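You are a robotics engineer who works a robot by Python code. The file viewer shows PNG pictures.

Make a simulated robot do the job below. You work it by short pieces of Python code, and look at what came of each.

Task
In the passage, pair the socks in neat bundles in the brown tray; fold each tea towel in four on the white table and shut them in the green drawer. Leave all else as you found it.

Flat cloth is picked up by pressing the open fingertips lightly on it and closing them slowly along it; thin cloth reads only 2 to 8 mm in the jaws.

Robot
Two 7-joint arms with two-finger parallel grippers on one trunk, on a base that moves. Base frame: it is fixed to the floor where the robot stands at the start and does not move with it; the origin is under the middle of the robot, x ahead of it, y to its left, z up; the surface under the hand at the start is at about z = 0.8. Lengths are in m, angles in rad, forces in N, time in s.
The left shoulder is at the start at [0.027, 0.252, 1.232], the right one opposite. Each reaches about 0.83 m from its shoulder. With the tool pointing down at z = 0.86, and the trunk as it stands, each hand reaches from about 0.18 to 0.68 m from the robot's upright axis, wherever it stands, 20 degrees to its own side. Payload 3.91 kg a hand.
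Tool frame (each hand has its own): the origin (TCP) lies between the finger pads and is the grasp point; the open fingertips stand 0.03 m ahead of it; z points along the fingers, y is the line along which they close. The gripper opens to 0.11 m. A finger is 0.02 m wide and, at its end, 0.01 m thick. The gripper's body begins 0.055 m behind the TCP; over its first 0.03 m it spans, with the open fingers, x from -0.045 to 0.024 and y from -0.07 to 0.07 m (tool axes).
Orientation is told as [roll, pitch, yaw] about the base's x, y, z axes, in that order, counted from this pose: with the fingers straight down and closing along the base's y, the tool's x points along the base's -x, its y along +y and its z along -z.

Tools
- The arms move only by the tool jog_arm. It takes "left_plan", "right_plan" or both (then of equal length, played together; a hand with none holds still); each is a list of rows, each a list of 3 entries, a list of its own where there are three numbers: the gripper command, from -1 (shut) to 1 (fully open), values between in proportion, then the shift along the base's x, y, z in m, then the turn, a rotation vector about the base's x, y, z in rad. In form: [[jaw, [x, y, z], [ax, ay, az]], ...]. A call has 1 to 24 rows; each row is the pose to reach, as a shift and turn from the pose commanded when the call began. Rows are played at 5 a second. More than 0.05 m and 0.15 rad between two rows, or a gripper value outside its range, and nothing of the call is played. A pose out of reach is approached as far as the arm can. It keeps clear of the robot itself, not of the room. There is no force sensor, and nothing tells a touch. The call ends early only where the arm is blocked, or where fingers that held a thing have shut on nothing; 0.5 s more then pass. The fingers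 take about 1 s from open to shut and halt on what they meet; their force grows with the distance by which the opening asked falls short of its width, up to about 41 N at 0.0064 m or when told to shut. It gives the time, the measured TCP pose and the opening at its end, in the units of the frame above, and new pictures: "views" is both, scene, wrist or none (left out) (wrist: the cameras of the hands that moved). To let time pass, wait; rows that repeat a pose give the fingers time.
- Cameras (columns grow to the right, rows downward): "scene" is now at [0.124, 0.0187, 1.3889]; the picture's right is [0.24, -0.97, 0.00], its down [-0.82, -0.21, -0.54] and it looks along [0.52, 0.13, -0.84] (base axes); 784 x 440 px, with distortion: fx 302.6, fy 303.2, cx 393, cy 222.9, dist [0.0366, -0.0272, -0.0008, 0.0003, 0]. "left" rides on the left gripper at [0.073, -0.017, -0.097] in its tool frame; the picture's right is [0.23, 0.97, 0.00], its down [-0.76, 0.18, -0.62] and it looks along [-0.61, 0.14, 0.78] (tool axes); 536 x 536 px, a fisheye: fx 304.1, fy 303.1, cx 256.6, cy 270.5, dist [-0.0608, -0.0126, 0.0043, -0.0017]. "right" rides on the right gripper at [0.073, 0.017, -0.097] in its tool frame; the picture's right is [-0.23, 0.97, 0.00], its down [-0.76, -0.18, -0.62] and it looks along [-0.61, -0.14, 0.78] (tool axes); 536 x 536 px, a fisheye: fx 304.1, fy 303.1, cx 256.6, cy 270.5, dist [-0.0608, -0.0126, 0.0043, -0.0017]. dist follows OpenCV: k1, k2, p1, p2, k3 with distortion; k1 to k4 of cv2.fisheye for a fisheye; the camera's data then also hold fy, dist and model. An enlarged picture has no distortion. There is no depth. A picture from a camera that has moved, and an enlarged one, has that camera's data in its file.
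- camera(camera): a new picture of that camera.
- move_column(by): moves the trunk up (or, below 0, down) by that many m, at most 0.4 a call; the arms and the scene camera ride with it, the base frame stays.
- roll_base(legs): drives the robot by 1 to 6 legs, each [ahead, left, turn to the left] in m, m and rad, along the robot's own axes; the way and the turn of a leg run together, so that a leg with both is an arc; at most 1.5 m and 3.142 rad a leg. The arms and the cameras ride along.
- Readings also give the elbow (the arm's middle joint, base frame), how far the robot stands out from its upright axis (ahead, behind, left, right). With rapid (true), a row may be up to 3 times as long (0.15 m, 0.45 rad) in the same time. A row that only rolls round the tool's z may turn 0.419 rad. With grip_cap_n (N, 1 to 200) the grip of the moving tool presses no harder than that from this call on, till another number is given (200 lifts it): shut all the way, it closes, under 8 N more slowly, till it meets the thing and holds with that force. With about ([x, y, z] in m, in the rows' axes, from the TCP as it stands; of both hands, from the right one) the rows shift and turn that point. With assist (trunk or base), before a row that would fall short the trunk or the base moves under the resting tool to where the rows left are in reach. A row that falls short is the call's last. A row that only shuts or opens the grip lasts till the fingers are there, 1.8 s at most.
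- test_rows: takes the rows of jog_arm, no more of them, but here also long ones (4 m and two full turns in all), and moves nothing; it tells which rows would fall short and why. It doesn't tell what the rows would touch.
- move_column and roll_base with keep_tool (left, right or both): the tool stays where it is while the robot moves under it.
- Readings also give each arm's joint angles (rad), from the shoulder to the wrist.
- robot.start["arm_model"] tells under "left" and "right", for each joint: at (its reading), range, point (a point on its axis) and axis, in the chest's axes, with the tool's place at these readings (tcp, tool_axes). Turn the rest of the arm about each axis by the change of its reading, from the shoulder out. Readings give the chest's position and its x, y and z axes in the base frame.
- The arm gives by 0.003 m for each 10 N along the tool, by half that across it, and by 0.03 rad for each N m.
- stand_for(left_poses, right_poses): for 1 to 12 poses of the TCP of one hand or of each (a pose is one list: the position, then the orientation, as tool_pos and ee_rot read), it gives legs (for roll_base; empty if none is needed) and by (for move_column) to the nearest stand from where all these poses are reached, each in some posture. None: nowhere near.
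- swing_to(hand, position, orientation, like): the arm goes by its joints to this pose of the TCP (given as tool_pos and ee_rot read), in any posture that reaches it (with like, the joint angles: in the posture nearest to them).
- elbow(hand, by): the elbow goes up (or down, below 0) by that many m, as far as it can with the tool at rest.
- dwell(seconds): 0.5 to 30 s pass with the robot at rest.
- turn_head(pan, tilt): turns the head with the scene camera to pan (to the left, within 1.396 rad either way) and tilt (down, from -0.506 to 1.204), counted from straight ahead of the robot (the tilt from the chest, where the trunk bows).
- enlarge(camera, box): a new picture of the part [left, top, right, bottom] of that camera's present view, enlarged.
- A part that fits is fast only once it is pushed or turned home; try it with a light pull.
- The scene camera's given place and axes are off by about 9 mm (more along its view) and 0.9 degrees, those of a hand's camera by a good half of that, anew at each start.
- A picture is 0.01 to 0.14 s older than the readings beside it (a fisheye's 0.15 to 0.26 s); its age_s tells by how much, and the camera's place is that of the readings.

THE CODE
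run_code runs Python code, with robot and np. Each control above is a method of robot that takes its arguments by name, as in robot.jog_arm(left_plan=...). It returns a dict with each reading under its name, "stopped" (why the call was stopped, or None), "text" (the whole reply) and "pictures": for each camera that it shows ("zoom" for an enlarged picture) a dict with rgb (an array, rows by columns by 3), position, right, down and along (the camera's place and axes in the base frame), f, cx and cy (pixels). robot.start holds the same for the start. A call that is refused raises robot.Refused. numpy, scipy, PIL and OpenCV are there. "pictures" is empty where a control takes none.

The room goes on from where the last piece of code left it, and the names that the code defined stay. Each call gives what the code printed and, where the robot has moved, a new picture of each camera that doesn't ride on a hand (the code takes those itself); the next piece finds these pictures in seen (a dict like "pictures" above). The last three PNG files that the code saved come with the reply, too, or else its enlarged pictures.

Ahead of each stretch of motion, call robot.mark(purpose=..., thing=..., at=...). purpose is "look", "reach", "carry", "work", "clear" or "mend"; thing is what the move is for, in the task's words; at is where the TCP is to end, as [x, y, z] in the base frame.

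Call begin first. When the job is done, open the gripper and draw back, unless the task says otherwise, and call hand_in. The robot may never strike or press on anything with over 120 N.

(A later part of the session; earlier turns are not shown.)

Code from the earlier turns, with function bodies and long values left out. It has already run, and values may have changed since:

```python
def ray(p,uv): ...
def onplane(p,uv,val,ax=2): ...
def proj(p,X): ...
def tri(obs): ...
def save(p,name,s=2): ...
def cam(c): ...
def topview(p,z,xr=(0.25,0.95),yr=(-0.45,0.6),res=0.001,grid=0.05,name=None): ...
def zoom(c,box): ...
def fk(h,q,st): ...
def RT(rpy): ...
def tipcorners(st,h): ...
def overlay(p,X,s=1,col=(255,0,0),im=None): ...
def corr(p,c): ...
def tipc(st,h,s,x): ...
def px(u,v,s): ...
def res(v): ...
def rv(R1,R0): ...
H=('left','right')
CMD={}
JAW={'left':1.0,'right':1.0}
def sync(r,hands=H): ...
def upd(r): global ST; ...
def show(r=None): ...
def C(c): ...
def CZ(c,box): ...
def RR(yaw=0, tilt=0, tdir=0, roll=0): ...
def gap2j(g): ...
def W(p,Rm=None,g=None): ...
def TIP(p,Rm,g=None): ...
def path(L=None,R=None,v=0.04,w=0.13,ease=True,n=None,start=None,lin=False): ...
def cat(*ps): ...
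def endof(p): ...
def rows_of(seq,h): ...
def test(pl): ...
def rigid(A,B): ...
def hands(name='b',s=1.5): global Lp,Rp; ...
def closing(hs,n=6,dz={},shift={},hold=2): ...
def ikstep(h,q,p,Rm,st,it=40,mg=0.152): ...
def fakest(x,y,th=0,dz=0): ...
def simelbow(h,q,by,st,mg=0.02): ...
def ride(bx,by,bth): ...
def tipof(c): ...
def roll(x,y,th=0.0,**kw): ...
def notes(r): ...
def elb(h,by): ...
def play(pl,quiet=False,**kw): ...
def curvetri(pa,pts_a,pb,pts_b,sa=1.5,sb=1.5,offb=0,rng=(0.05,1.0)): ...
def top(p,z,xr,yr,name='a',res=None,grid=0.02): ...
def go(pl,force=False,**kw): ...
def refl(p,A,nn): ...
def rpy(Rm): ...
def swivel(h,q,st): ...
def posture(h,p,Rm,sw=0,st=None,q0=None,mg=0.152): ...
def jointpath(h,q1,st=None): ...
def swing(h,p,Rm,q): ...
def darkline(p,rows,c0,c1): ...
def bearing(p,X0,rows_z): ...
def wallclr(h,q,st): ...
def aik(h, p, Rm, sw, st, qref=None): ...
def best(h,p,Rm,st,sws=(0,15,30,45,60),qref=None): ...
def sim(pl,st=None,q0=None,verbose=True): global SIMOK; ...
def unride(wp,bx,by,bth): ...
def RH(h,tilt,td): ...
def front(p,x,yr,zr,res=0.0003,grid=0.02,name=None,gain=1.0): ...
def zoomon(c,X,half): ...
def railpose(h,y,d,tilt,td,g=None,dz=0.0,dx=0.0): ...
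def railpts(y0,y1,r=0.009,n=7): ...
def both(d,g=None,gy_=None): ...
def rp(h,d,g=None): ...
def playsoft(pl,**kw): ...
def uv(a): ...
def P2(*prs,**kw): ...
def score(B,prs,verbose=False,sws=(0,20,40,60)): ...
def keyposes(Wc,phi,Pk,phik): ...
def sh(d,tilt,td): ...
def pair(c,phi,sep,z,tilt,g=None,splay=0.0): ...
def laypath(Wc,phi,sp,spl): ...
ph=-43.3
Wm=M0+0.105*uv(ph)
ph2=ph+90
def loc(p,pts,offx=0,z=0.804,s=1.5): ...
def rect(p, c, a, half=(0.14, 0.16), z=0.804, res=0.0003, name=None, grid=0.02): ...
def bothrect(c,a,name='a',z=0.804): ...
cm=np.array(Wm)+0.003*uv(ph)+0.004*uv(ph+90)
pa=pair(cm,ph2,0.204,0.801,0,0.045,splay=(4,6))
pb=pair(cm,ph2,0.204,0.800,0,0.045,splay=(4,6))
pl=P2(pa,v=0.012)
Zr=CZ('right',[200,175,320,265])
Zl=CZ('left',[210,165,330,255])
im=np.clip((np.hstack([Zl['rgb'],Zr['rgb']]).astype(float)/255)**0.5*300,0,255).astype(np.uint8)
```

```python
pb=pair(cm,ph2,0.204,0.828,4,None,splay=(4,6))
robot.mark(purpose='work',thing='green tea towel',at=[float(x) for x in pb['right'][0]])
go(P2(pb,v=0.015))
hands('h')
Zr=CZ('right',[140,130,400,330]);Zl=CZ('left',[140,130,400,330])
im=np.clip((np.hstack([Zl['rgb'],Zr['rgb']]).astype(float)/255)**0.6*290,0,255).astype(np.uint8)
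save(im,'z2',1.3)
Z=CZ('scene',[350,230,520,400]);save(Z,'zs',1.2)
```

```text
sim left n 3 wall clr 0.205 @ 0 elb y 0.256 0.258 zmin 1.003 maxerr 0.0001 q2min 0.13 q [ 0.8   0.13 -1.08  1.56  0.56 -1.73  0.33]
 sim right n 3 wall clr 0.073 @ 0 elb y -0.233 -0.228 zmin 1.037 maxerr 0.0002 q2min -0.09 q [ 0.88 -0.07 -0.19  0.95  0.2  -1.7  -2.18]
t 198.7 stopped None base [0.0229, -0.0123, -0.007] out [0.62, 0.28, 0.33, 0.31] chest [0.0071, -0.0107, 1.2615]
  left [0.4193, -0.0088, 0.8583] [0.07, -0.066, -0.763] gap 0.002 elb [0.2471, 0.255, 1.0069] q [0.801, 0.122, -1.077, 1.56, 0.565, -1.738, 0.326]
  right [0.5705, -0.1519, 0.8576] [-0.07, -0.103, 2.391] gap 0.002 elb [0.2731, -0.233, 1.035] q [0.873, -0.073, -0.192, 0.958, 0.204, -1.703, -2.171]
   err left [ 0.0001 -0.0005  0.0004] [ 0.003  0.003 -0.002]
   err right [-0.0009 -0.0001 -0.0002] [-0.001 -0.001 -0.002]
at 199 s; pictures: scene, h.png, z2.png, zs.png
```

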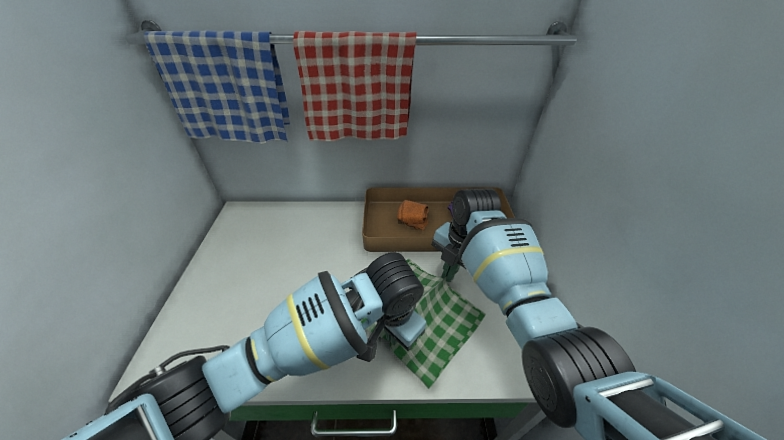

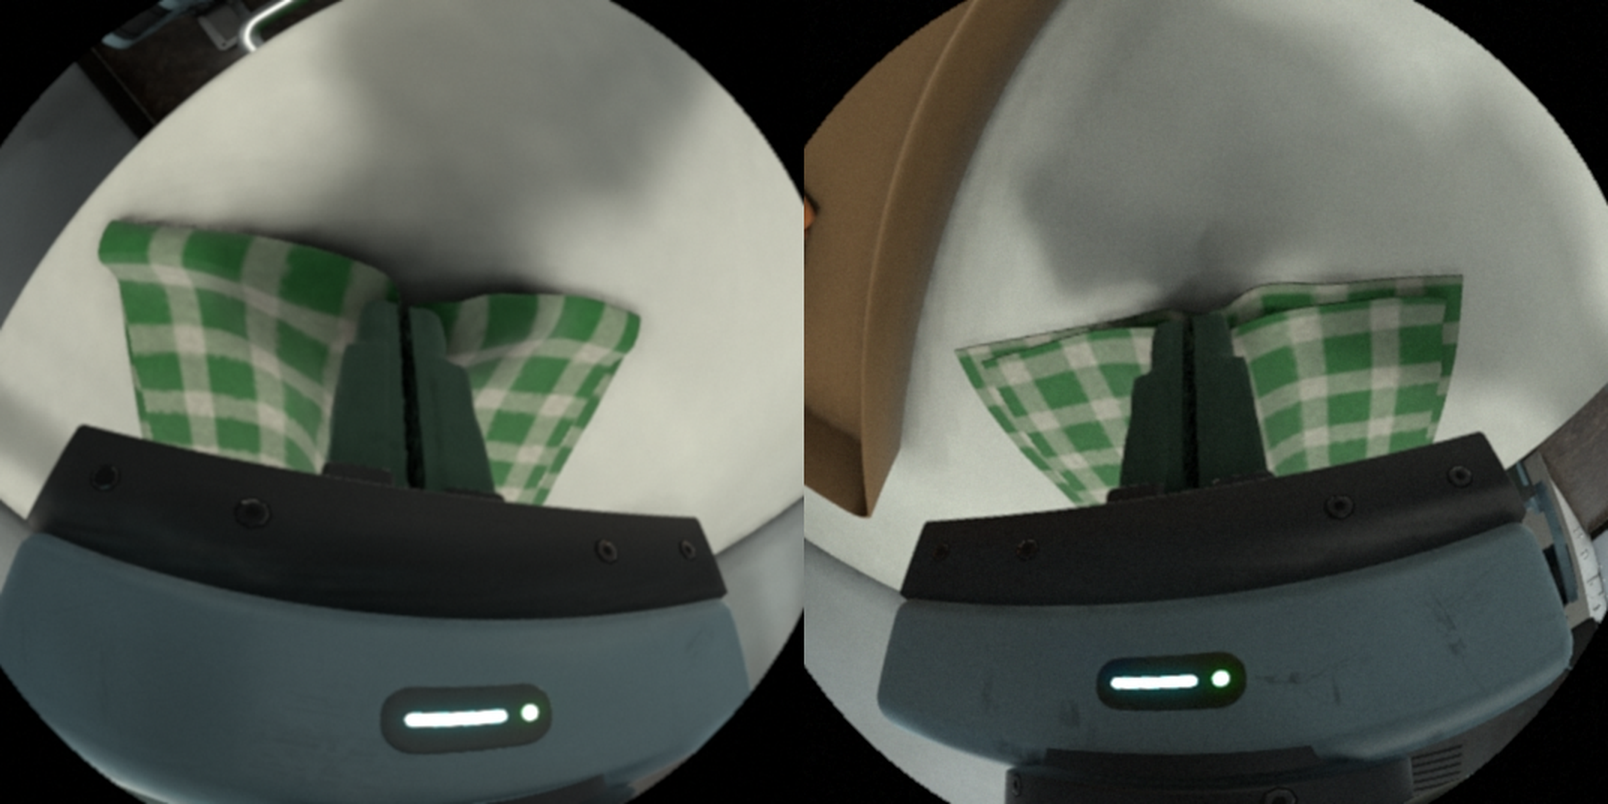

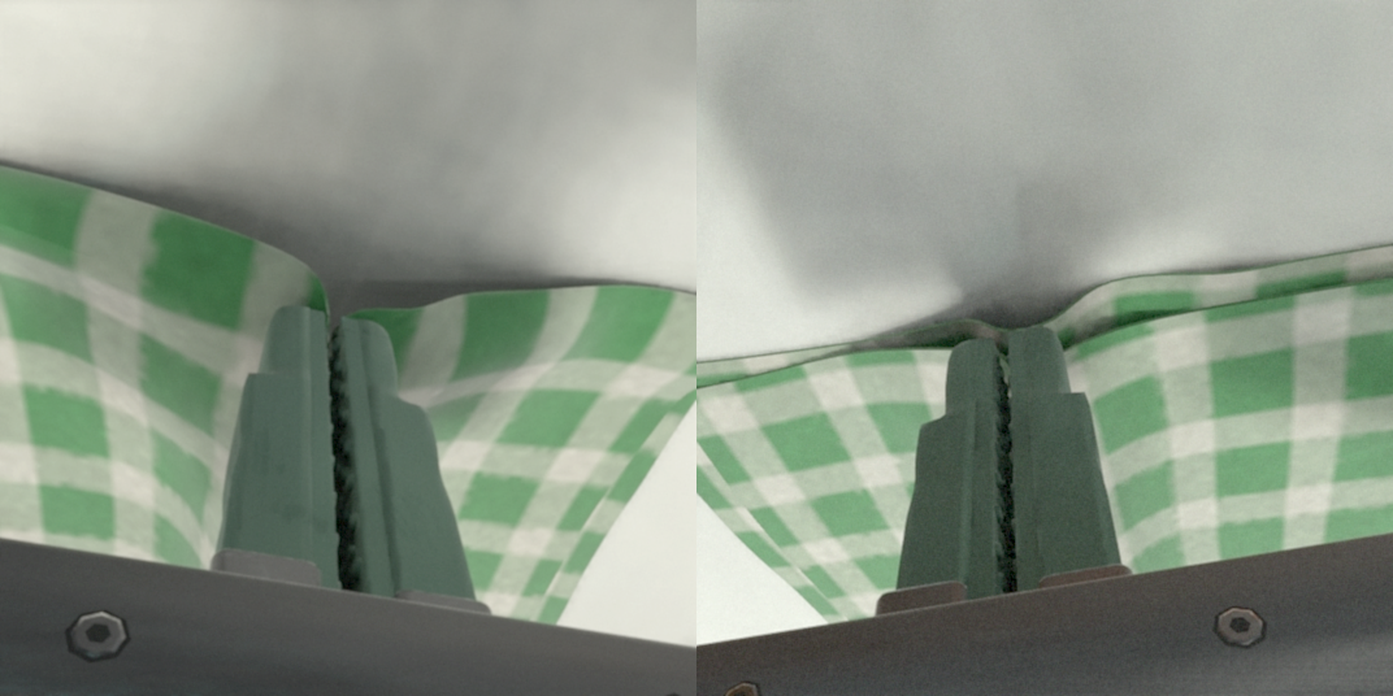

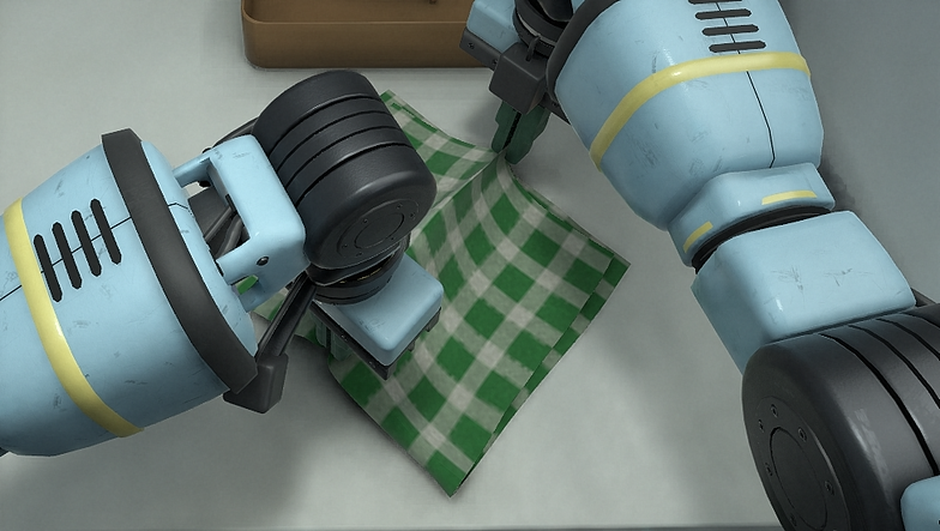

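```python
bothrect(Wm,ph,'br',z=0.802)
Zr=CZ('right',[190,165,330,275]);Zl=CZ('left',[200,155,340,265])
im=np.clip((np.hstack([Zl['rgb'],Zr['rgb']]).astype(float)/255)**0.6*290,0,255).astype(np.uint8)
save(im,'z2',1.3)
print(Zr['position'], (Zr['position'][:2]-Wm)@uv(ph))
```

```text
[ 0.6176 -0.2287  0.9481] 0.19443889980790008
at 199 s; pictures: br.png, z2.png
```

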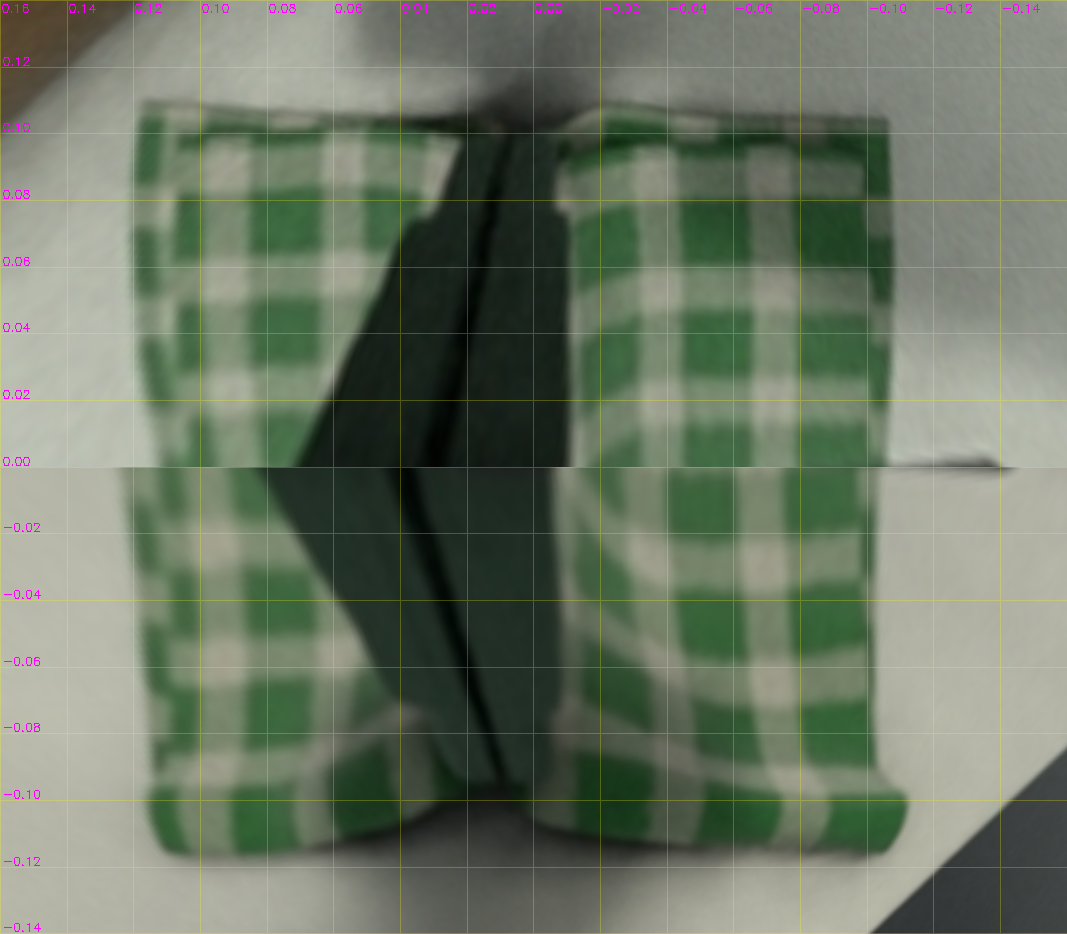

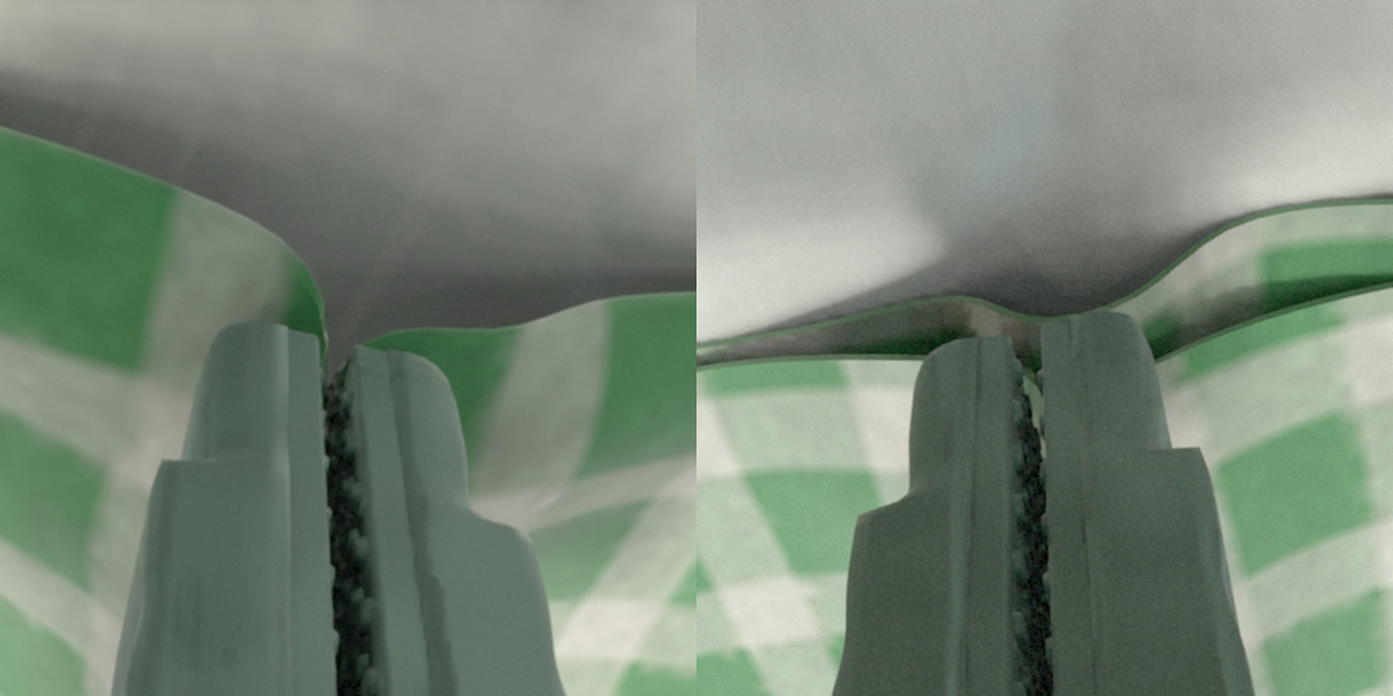

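```python
def st2(s,t): return np.array(Wm)+s*uv(ph)+t*uv(ph+90)
def one(h,s,t,z,g=None,splay=0,tilt=0):
    return pair(st2(s,t),ph2,0.0,z,tilt,g,splay=splay)[h]
L1=one('left',-0.097,0.004,0.806,None,4)
R1=one('right',0.100,0.002,0.807,None,4)
R2=one('right',0.100,0.002,0.808,0.052,4)
R3=one('right',0.112,0.002,0.820,0.052,0)
robot.mark(purpose='mend',thing='green tea towel',at=[float(x) for x in R3[0]])
p1=path(L=[L1],R=[R1],v=0.015)
p2=path(L=[L1,L1],R=[R2,R3],v=0.012,start=endof(p1))
go(cat(p1,p2))
bothrect(Wm,ph,'br',z=0.802)
Zr=CZ('right',[160,140,380,300]);
im=np.clip((Zr['rgb'].astype(float)/255)**0.6*290,0,255).astype(np.uint8)
save(im,'z2',1.6)
```

```text
sim left n 8 wall clr 0.206 @ 2 elb y 0.256 0.257 zmin 1.003 maxerr 0.0001 q2min 0.13 q [ 0.78  0.13 -1.05  1.5   0.6  -1.66  0.28]
 sim right n 8 wall clr 0.073 @ 0 elb y -0.232 -0.226 zmin 1.037 maxerr 0.0002 q2min -0.09 q [ 0.88 -0.08 -0.26  0.92  0.12 -1.67 -2.13]
t 201.0 stopped None base [0.0229, -0.0123, -0.007] out [0.62, 0.28, 0.34, 0.31] chest [0.0071, -0.0107, 1.2615]
  left [0.422, -0.0087, 0.8361] [-0.002, -0.068, -0.757] gap 0.002 elb [0.2411, 0.2561, 1.003] q [0.777, 0.124, -1.051, 1.494, 0.602, -1.658, 0.278]
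  right [0.5739, -0.1544, 0.851] [-0.001, -0.002, 2.384] gap 0.052 elb [0.274, -0.229, 1.038] q [0.881, -0.079, -0.264, 0.927, 0.126, -1.676, -2.128]
   err left [-0.     -0.0006  0.0002] [-0.     0.003 -0.001]
   err right [-0.0004 -0.      0.001 ] [ 0.002  0.001 -0.002]
at 201 s; pictures: scene, br.png, z2.png
```

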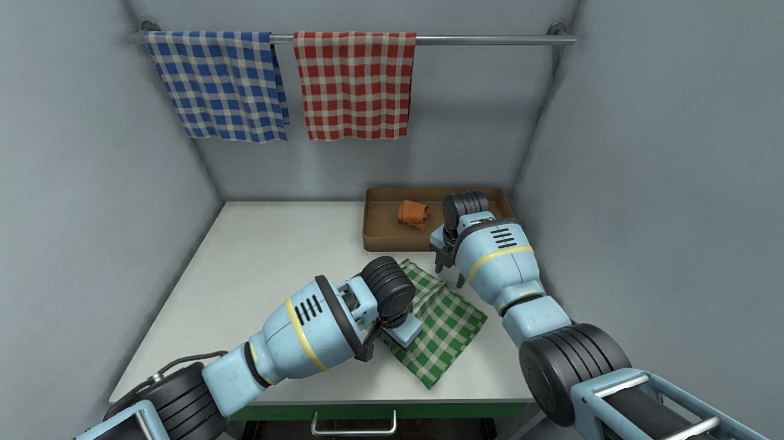

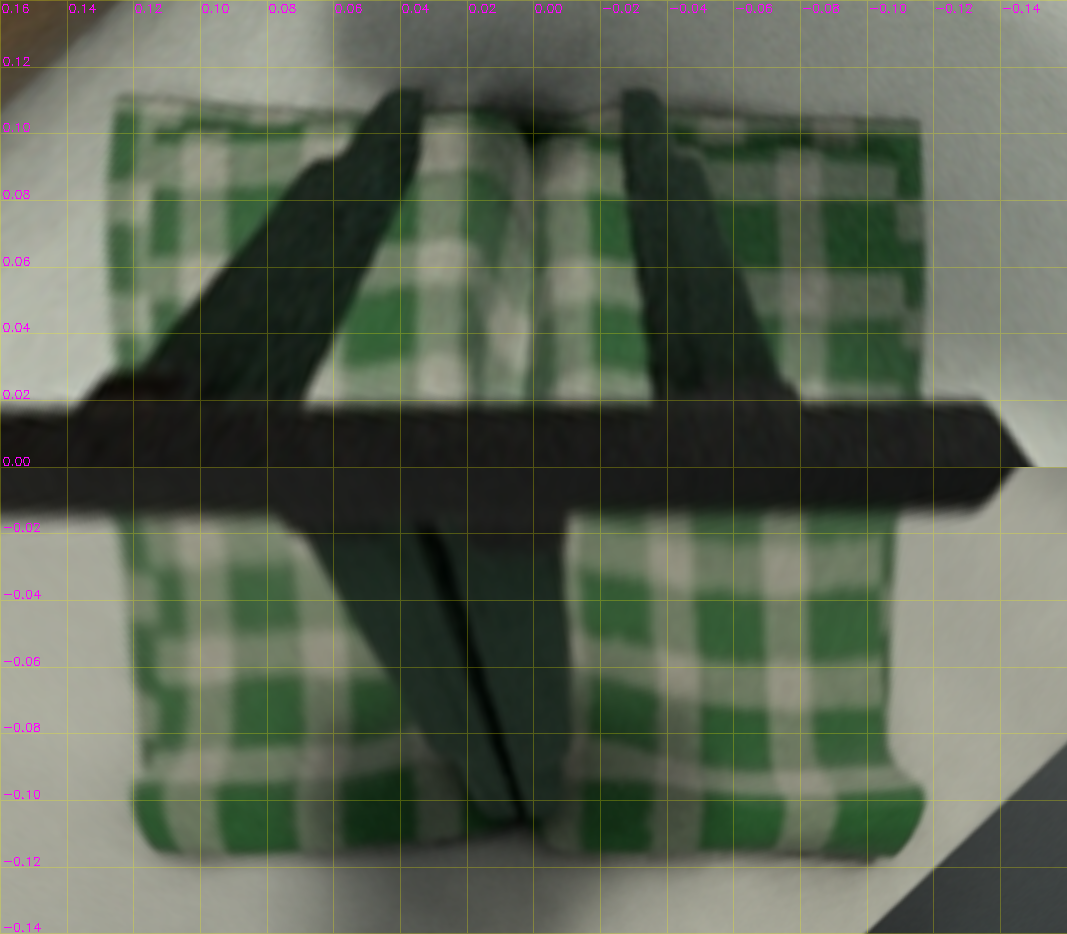

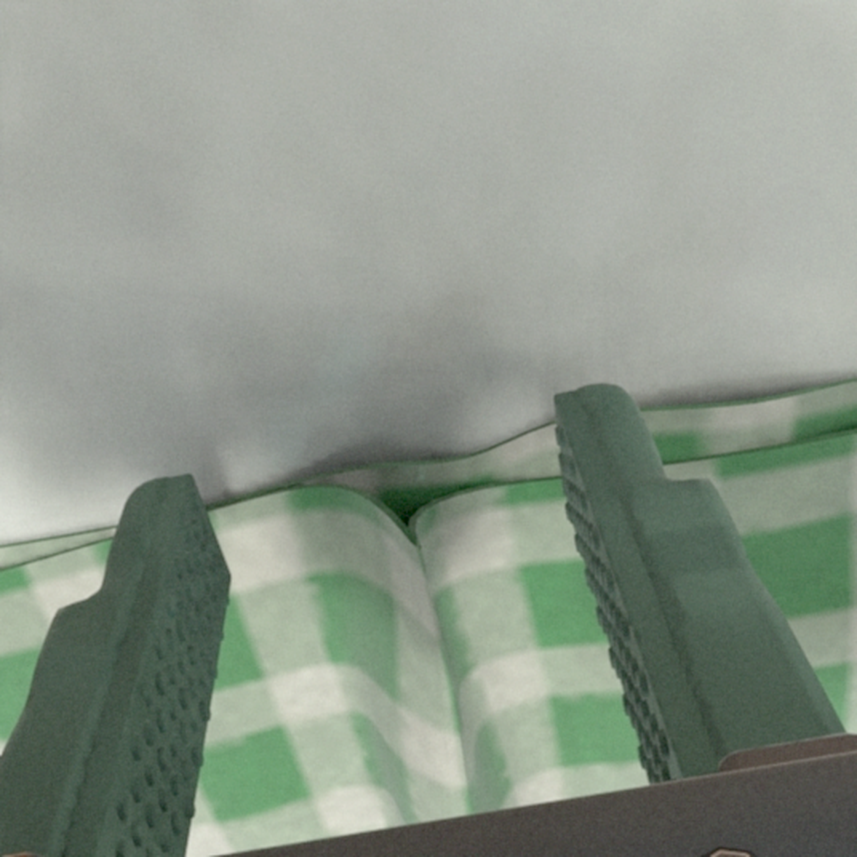

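```python
R1=one('right',0.1095,0.003,0.7978,0.052,-2,tilt=1.0)
robot.mark(purpose='mend',thing='green tea towel',at=[float(x) for x in R1[0]])
go(path(R=[R1],v=0.012))
def look1(name='z2',z=0.801):
    bothrect(Wm,ph,'br',z=z)
    Zr=CZ('right',[160,140,380,300]);
    im=np.clip((Zr['rgb'].astype(float)/255)**0.6*290,0,255).astype(np.uint8)
    save(im,name,1.6)
look1()
```

```text
sim right n 3 wall clr 0.073 @ 0 elb y -0.229 -0.228 zmin 1.03 maxerr 0.0002 q2min -0.08 q [ 0.85 -0.08 -0.28  0.91  0.1  -1.6  -2.12]
t 202.0 stopped None base [0.0229, -0.0123, -0.007] out [0.61, 0.28, 0.34, 0.31] chest [0.0063, -0.0106, 1.2616]
  left [0.4212, -0.0084, 0.836] [-0.002, -0.068, -0.757] gap 0.002 elb [0.2411, 0.2561, 1.003] q [0.775, 0.124, -1.051, 1.492, 0.602, -1.656, 0.278]
  right [0.5723, -0.1512, 0.8314] [-0.018, 0.033, 2.384] gap 0.052 elb [0.2671, -0.2252, 1.0311] q [0.848, -0.094, -0.253, 0.915, 0.079, -1.606, -2.129]
   err right [0.0003 0.0004 0.0036] [ 0.002  0.001 -0.001]
at 202 s; pictures: scene, br.png, z2.png
```

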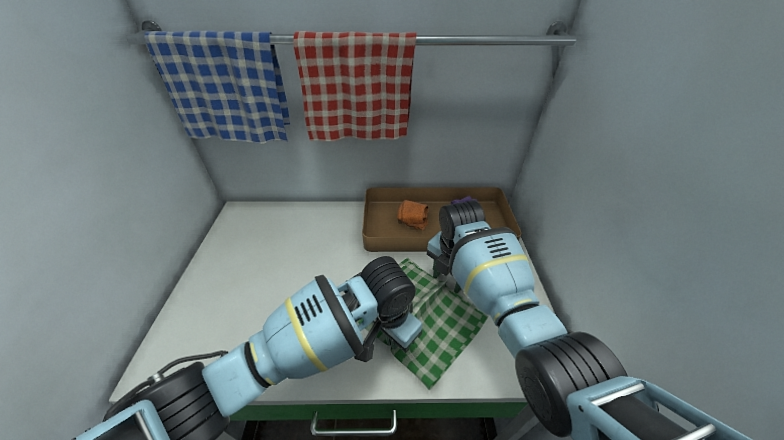

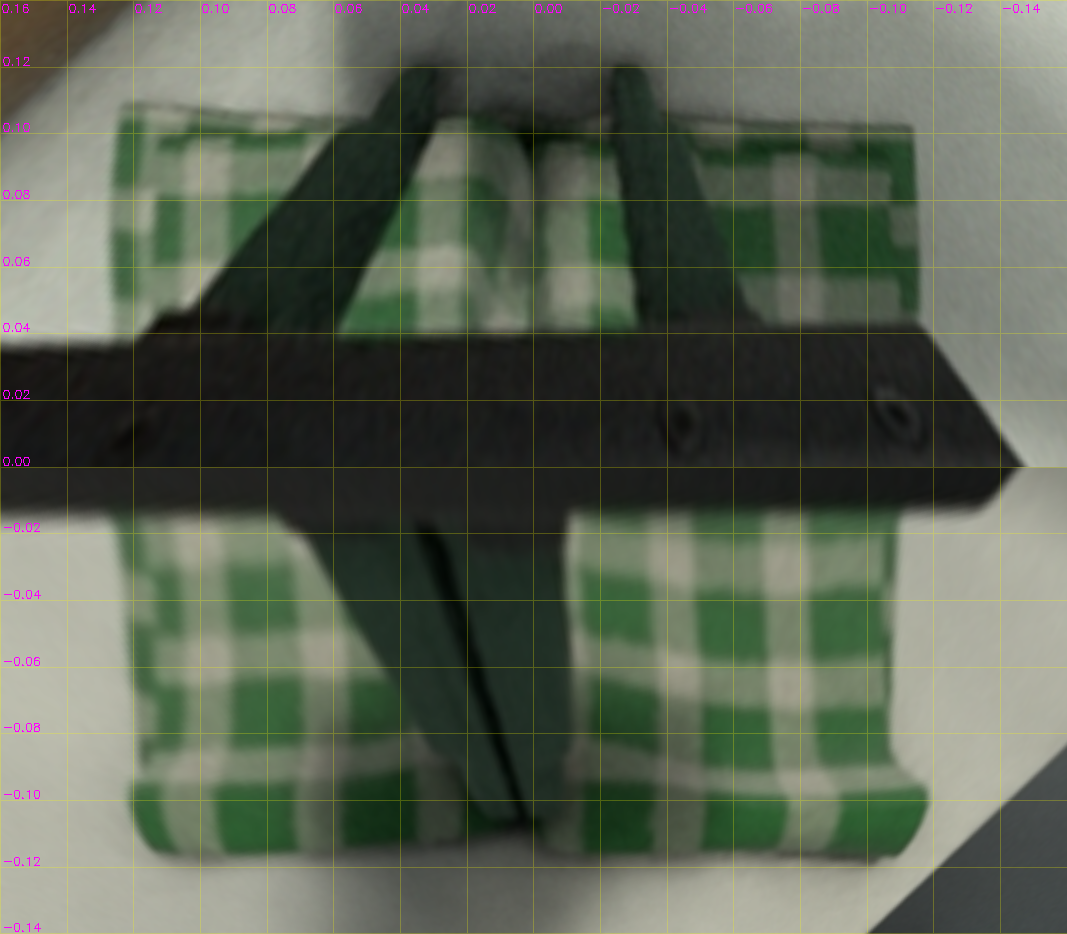

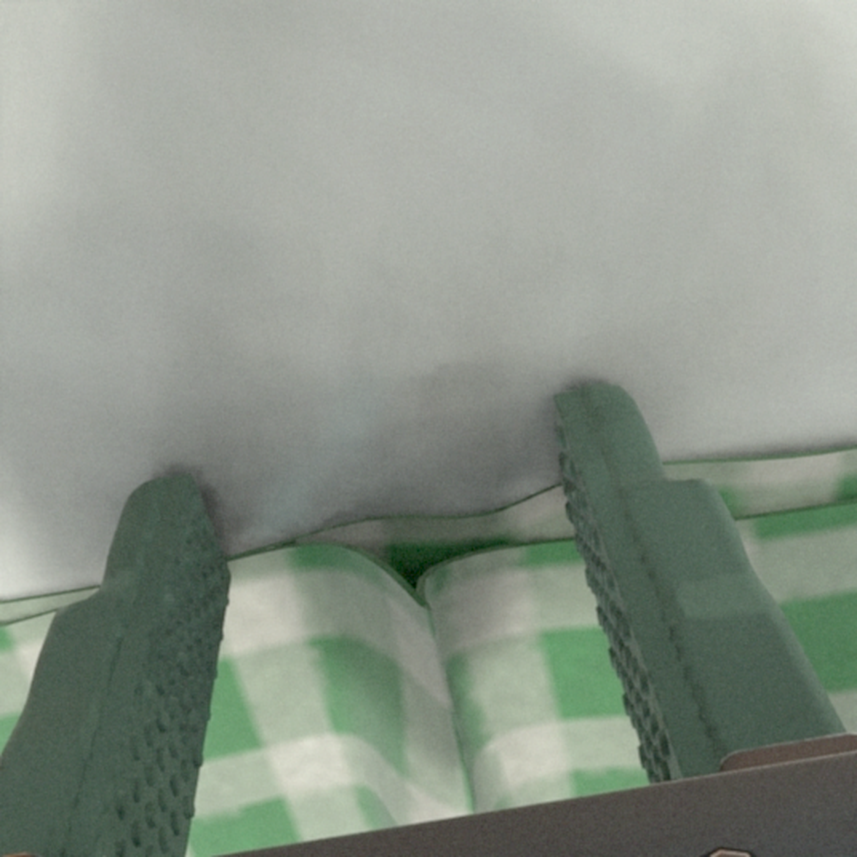

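```python
Ra=one('right',0.1095,0.003,0.8045,0.052,-2,tilt=1.0)
Rb=one('right',0.1060,0.003,0.8045,0.052,-2,tilt=1.0)
Rc=one('right',0.1060,0.003,0.7982,0.052,-2,tilt=1.0)
j=JAW['right']
pl={'right':[(Ra[0],Ra[1],j),(Rb[0],Rb[1],j),(Rc[0],Rc[1],j),(Rc[0],Rc[1],j)]}
for i in range(1,6):
    g=0.052-0.0055*i
    Rd=one('right',0.1060,0.003+(0.052-g)/2,0.7982,g,-2,tilt=1.0+0.15*i)
    pl['right'].append((Rd[0],Rd[1],gap2j(g)))
play(pl)
look1()
```

```text
t 204.3 stopped None base [0.0229, -0.0123, -0.007] out [0.62, 0.28, 0.34, 0.31] chest [0.0065, -0.0106, 1.2615]
  left [0.4219, -0.0088, 0.836] [-0.002, -0.068, -0.757] gap 0.002 elb [0.2411, 0.2561, 1.003] q [0.777, 0.124, -1.051, 1.492, 0.604, -1.658, 0.278]
  right [0.579, -0.1391, 0.8314] [-0.031, 0.031, 2.388] gap 0.0232 elb [0.2729, -0.2179, 1.038] q [0.878, -0.113, -0.258, 0.859, 0.084, -1.569, -2.122]
   err right [0.0003 0.0004 0.0032] [0.003 0.003 0.003]
at 204 s; pictures: scene, br.png, z2.png
```

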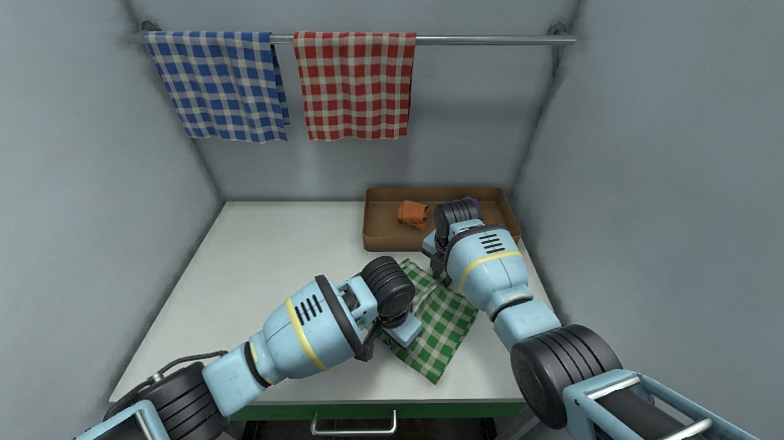

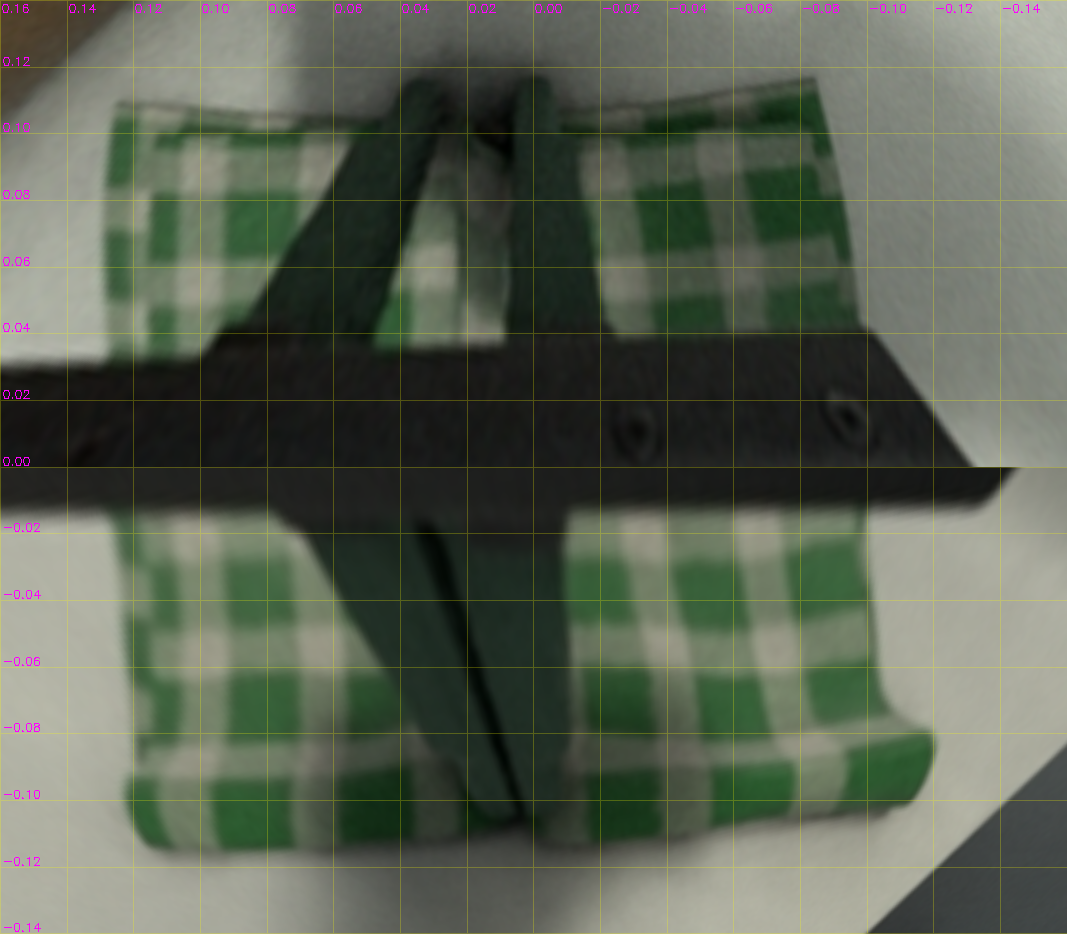

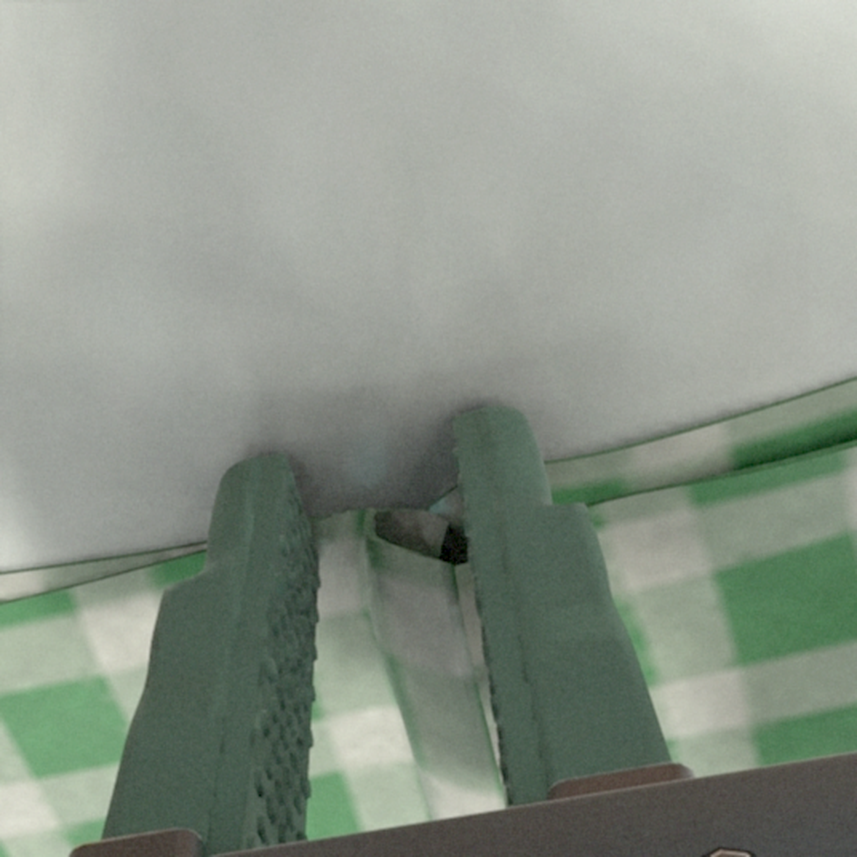

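```python
pl={'right':[]}
for i,g in enumerate([0.019,0.0135,0.008,0.003,0.0,0.0]):
    Rd=one('right',0.1060,0.003+(0.052-max(g,0.006))/2,0.7990,g,-2,tilt=1.75)
    pl['right'].append((Rd[0],Rd[1],gap2j(g) if g>0 else -1))
playsoft(pl)
look1()
```

```text
t 211.0 stopped None base [0.0229, -0.0123, -0.007] out [0.62, 0.28, 0.34, 0.31] chest [0.0066, -0.0106, 1.2615]
  left [0.4221, -0.0088, 0.8362] [-0.002, -0.07, -0.758] gap 0.002 elb [0.2411, 0.2561, 1.003] q [0.777, 0.124, -1.051, 1.492, 0.602, -1.658, 0.278]
  right [0.5854, -0.1325, 0.8314] [-0.033, 0.031, 2.382] gap 0.0031 elb [0.2799, -0.213, 1.0469] q [0.913, -0.129, -0.257, 0.791, 0.084, -1.538, -2.112]
   err right [0.0004 0.0002 0.0024] [ 0.004  0.001 -0.003]
at 211 s; pictures: scene, br.png, z2.png
```

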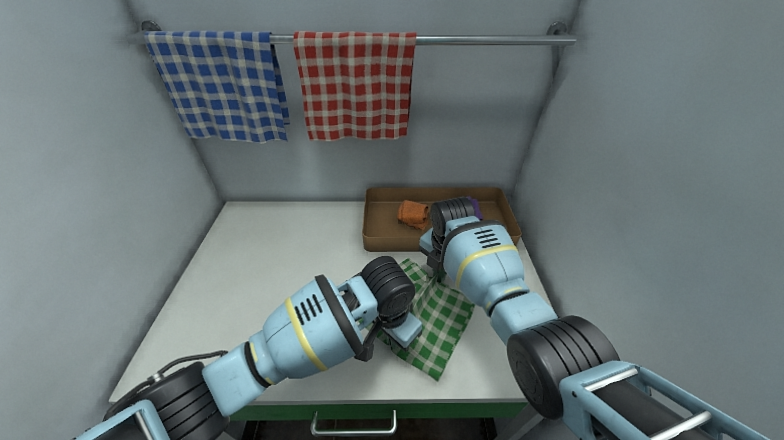

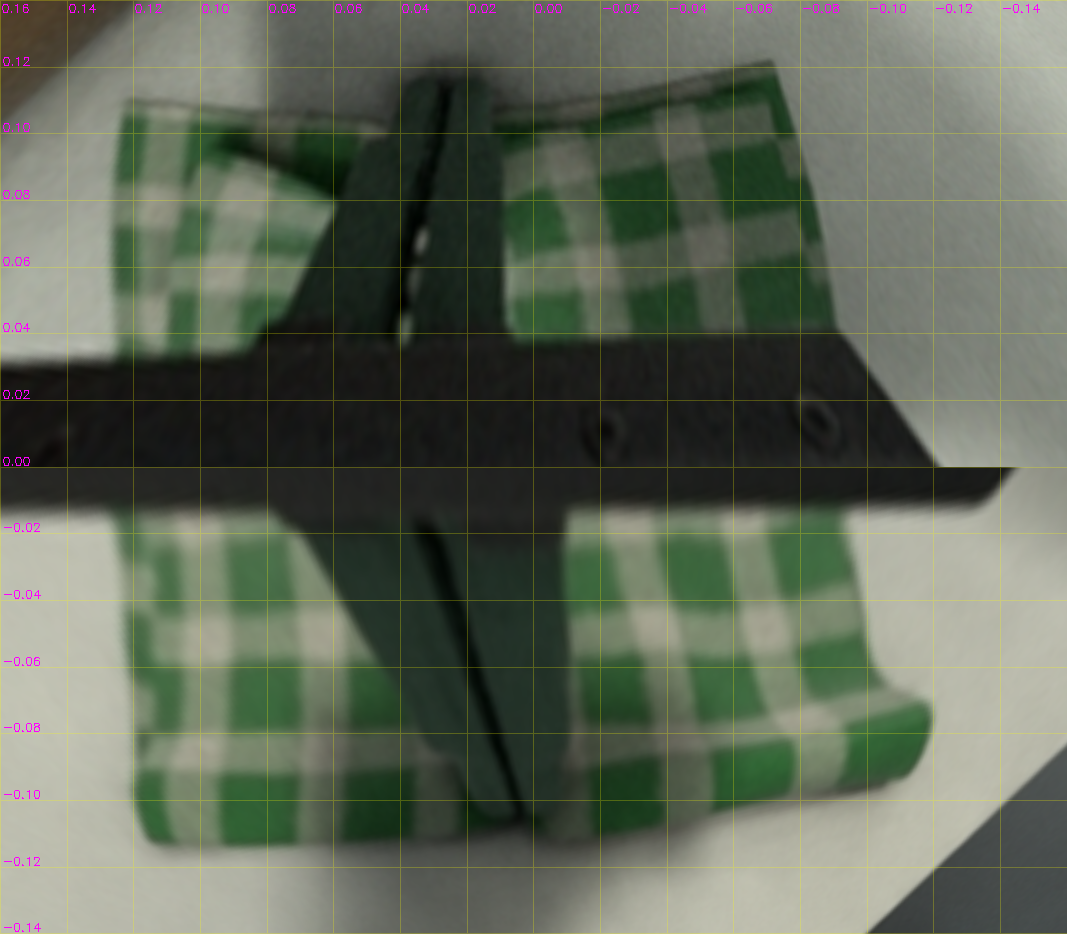

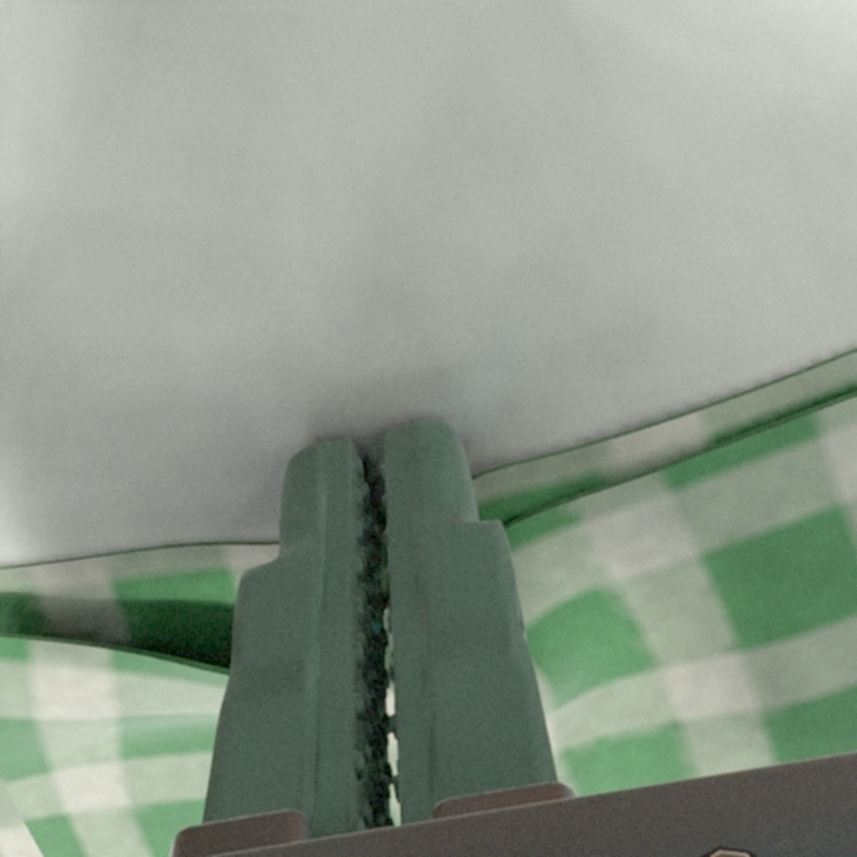

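```python
tl,tr=tipof(CMD['left']),tipof(CMD['right'])
print(tl,tr,np.linalg.norm((tl-tr)[:2]),np.degrees(np.arctan2(*(tl-tr)[1::-1]))-90)
def pair2(c,phi,sep,z,tilt,g=None,splay=(0,0),dz=(0,0)):
    o=pair(c,phi,sep,z,tilt,g,splay)
    return {h:(o[h][0]+np.array([0,0,d]),o[h][1],o[h][2]) for h,d in zip(('left','right'),dz)}
c0=(tl+tr)[:2]/2;phs=np.degrees(np.arctan2(*(tl-tr)[1::-1]))-90
Pk=np.array([0.435,-0.18]);sp_=0.202
k1=pair2(c0,phs-2,sp_,0.86,13,None,(3,0),(0,-0.008))
k2=pair2(c0+[0.015,-0.025],phs-18,sp_,0.925,27,None,(2,0),(0,-0.012))
k3=pair2(Pk+[0.125,0.01],3,sp_,0.928,38,None,(0,0),(0,-0.012))
k4=pair2(Pk+[0.085,0],0,sp_,0.89,38,None,(0,0),(0,-0.012))
k5=pair2(Pk+[0.04,0],0,sp_,0.845,37,None,(0,0),(0.,-0.006))
k6=pair2(Pk+[0.0,0],0,sp_,0.813,35,None,(0,0),(0,0))
pA=P2(k1,k2,k3,v=0.025,w=0.1);pB=P2(k4,k5,k6,v=0.022,start=endof(pA))
sim(cat(pA,pB))
def sepof(pl): return np.array([np.linalg.norm(tipof(a)-tipof(b)) for a,b in zip(pl['left'],pl['right'])]).round(4)
print(sepof(cat(pA,pB)))
```

```text
[ 0.4236 -0.0096  0.806 ] [ 0.5864 -0.1328  0.799 ] 0.2041886382735337 52.88525491558235
 sim left n 22 wall clr 0.21 @ 0 elb y 0.218 0.253 zmin 1.006 maxerr 0.0001 q2min 0.02 q [ 1.12  0.02 -1.78  1.54  0.37 -1.44  0.17]
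 sim right n 22 wall clr 0.01 @ 15 elb y -0.248 -0.218 zmin 0.926 maxerr 0.0002 q2min -0.11 q [-0.01 -0.11  0.13  2.03  0.01 -1.28 -1.75]
[0.2035 0.2026 0.2021 0.2016 0.2014 0.2019 0.2025 0.2024 0.2017 0.2009
 0.2007 0.2015 0.2024 0.2023 0.2024 0.2024 0.2023 0.2022 0.2021 0.202
 0.202  0.202 ]
at 211 s; pictures: none, as the robot has not moved
```

```python
Pk=np.array([0.435,-0.172])
k3=pair2(Pk+[0.125,0.01],3,sp_,0.928,38,None,(0,0),(0,-0.012))
pA=P2(k1,k2,k3,v=0.022,w=0.1)
robot.mark(purpose='work',thing='green tea towel',at=[float(x) for x in k3['right'][0]])
go(pA)
hands('h')
Z=CZ('scene',[330,200,560,380]);save(Z,'zs',1.3)
```

```text
sim left n 14 wall clr 0.209 @ 0 elb y 0.227 0.254 zmin 1.005 maxerr 0.0 q2min 0.05 q [ 1.34  0.05 -1.6   1.42  0.56 -1.42 -0.03]
 sim right n 14 wall clr 0.024 @ 13 elb y -0.248 -0.218 zmin 0.952 maxerr 0.0001 q2min -0.12 q [ 0.44 -0.09  0.09  1.83 -0.02 -1.47 -1.73]
t 214.2 stopped None base [0.0229, -0.0123, -0.007] out [0.55, 0.28, 0.31, 0.35] chest [0.0074, -0.0107, 1.2613]
  left [0.5366, -0.0624, 0.9509] [0.663, -0.003, -1.515] gap 0.002 elb [0.3201, 0.2241, 1.0981] q [1.18, 0.038, -1.395, 1.424, 0.384, -1.501, -0.185]
  right [0.5465, -0.264, 0.94] [-0.662, 0.002, 1.625] gap 0.0031 elb [0.1561, -0.2352, 0.9521] q [0.436, -0.091, 0.096, 1.834, -0.019, -1.478, -1.737]
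   err left [ 0.0003 -0.0003 -0.0007] [-0.003  0.     0.003]
   err right [-0.0003 -0.0002  0.0004] [-0.002  0.001  0.002]
at 215 s; pictures: scene, h.png, zs.png
```

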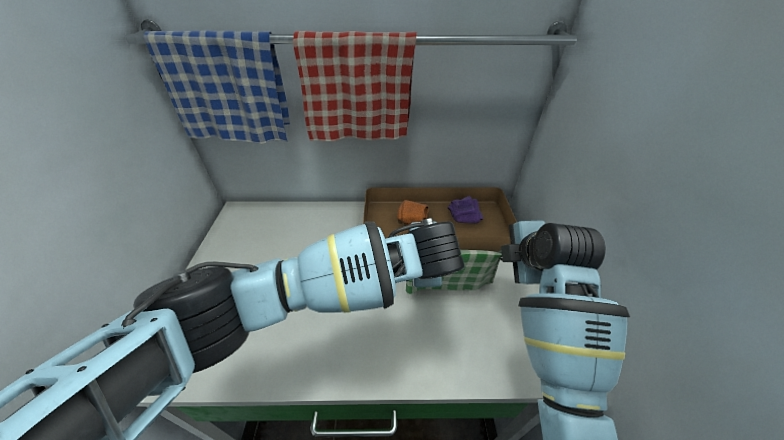

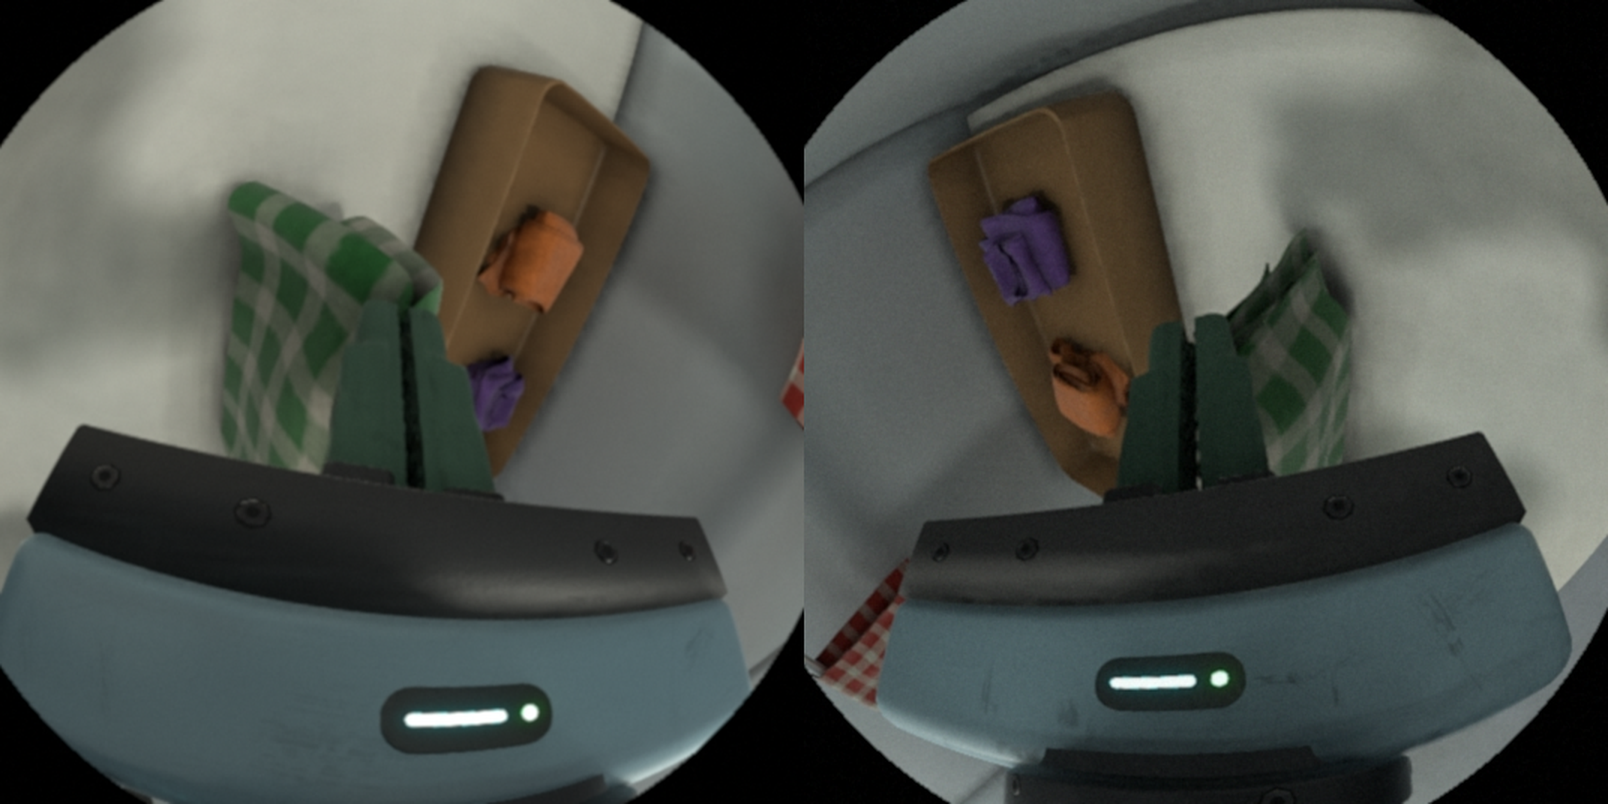

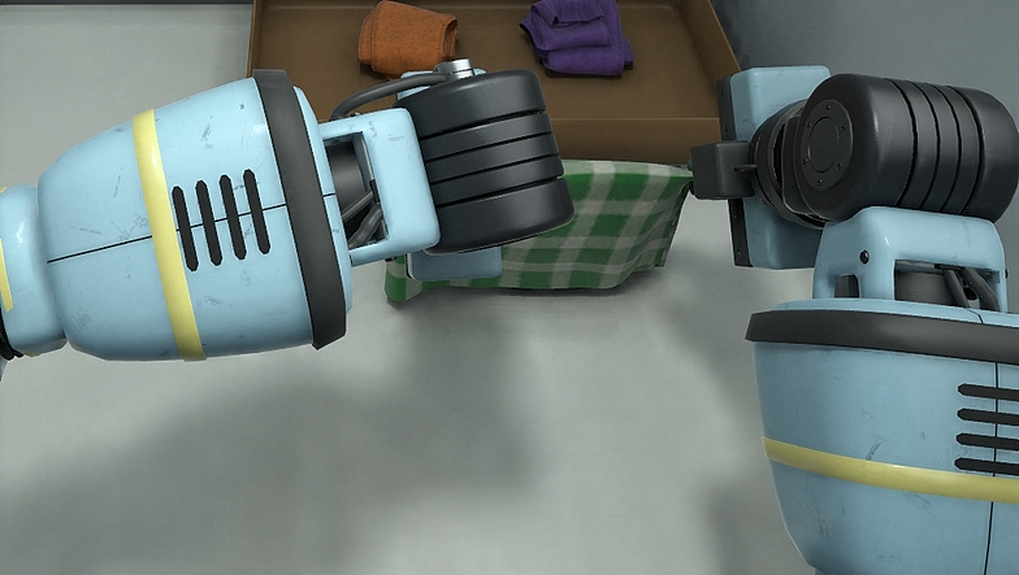

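```python
Zr=CZ('right',[230,120,420,330]);Zl=CZ('left',[130,100,330,320])
def br(im,g=0.6): return np.clip((im.astype(float)/255)**g*290,0,255).astype(np.uint8)
save(br(np.hstack([Zl['rgb'],Zr['rgb']])),'z2',1.5)
Z=CZ('scene',[395,235,515,310]);save(br(Z['rgb'],0.8),'zs',1.5)
```

```text
at 215 s; pictures: z2.png, zs.png
```

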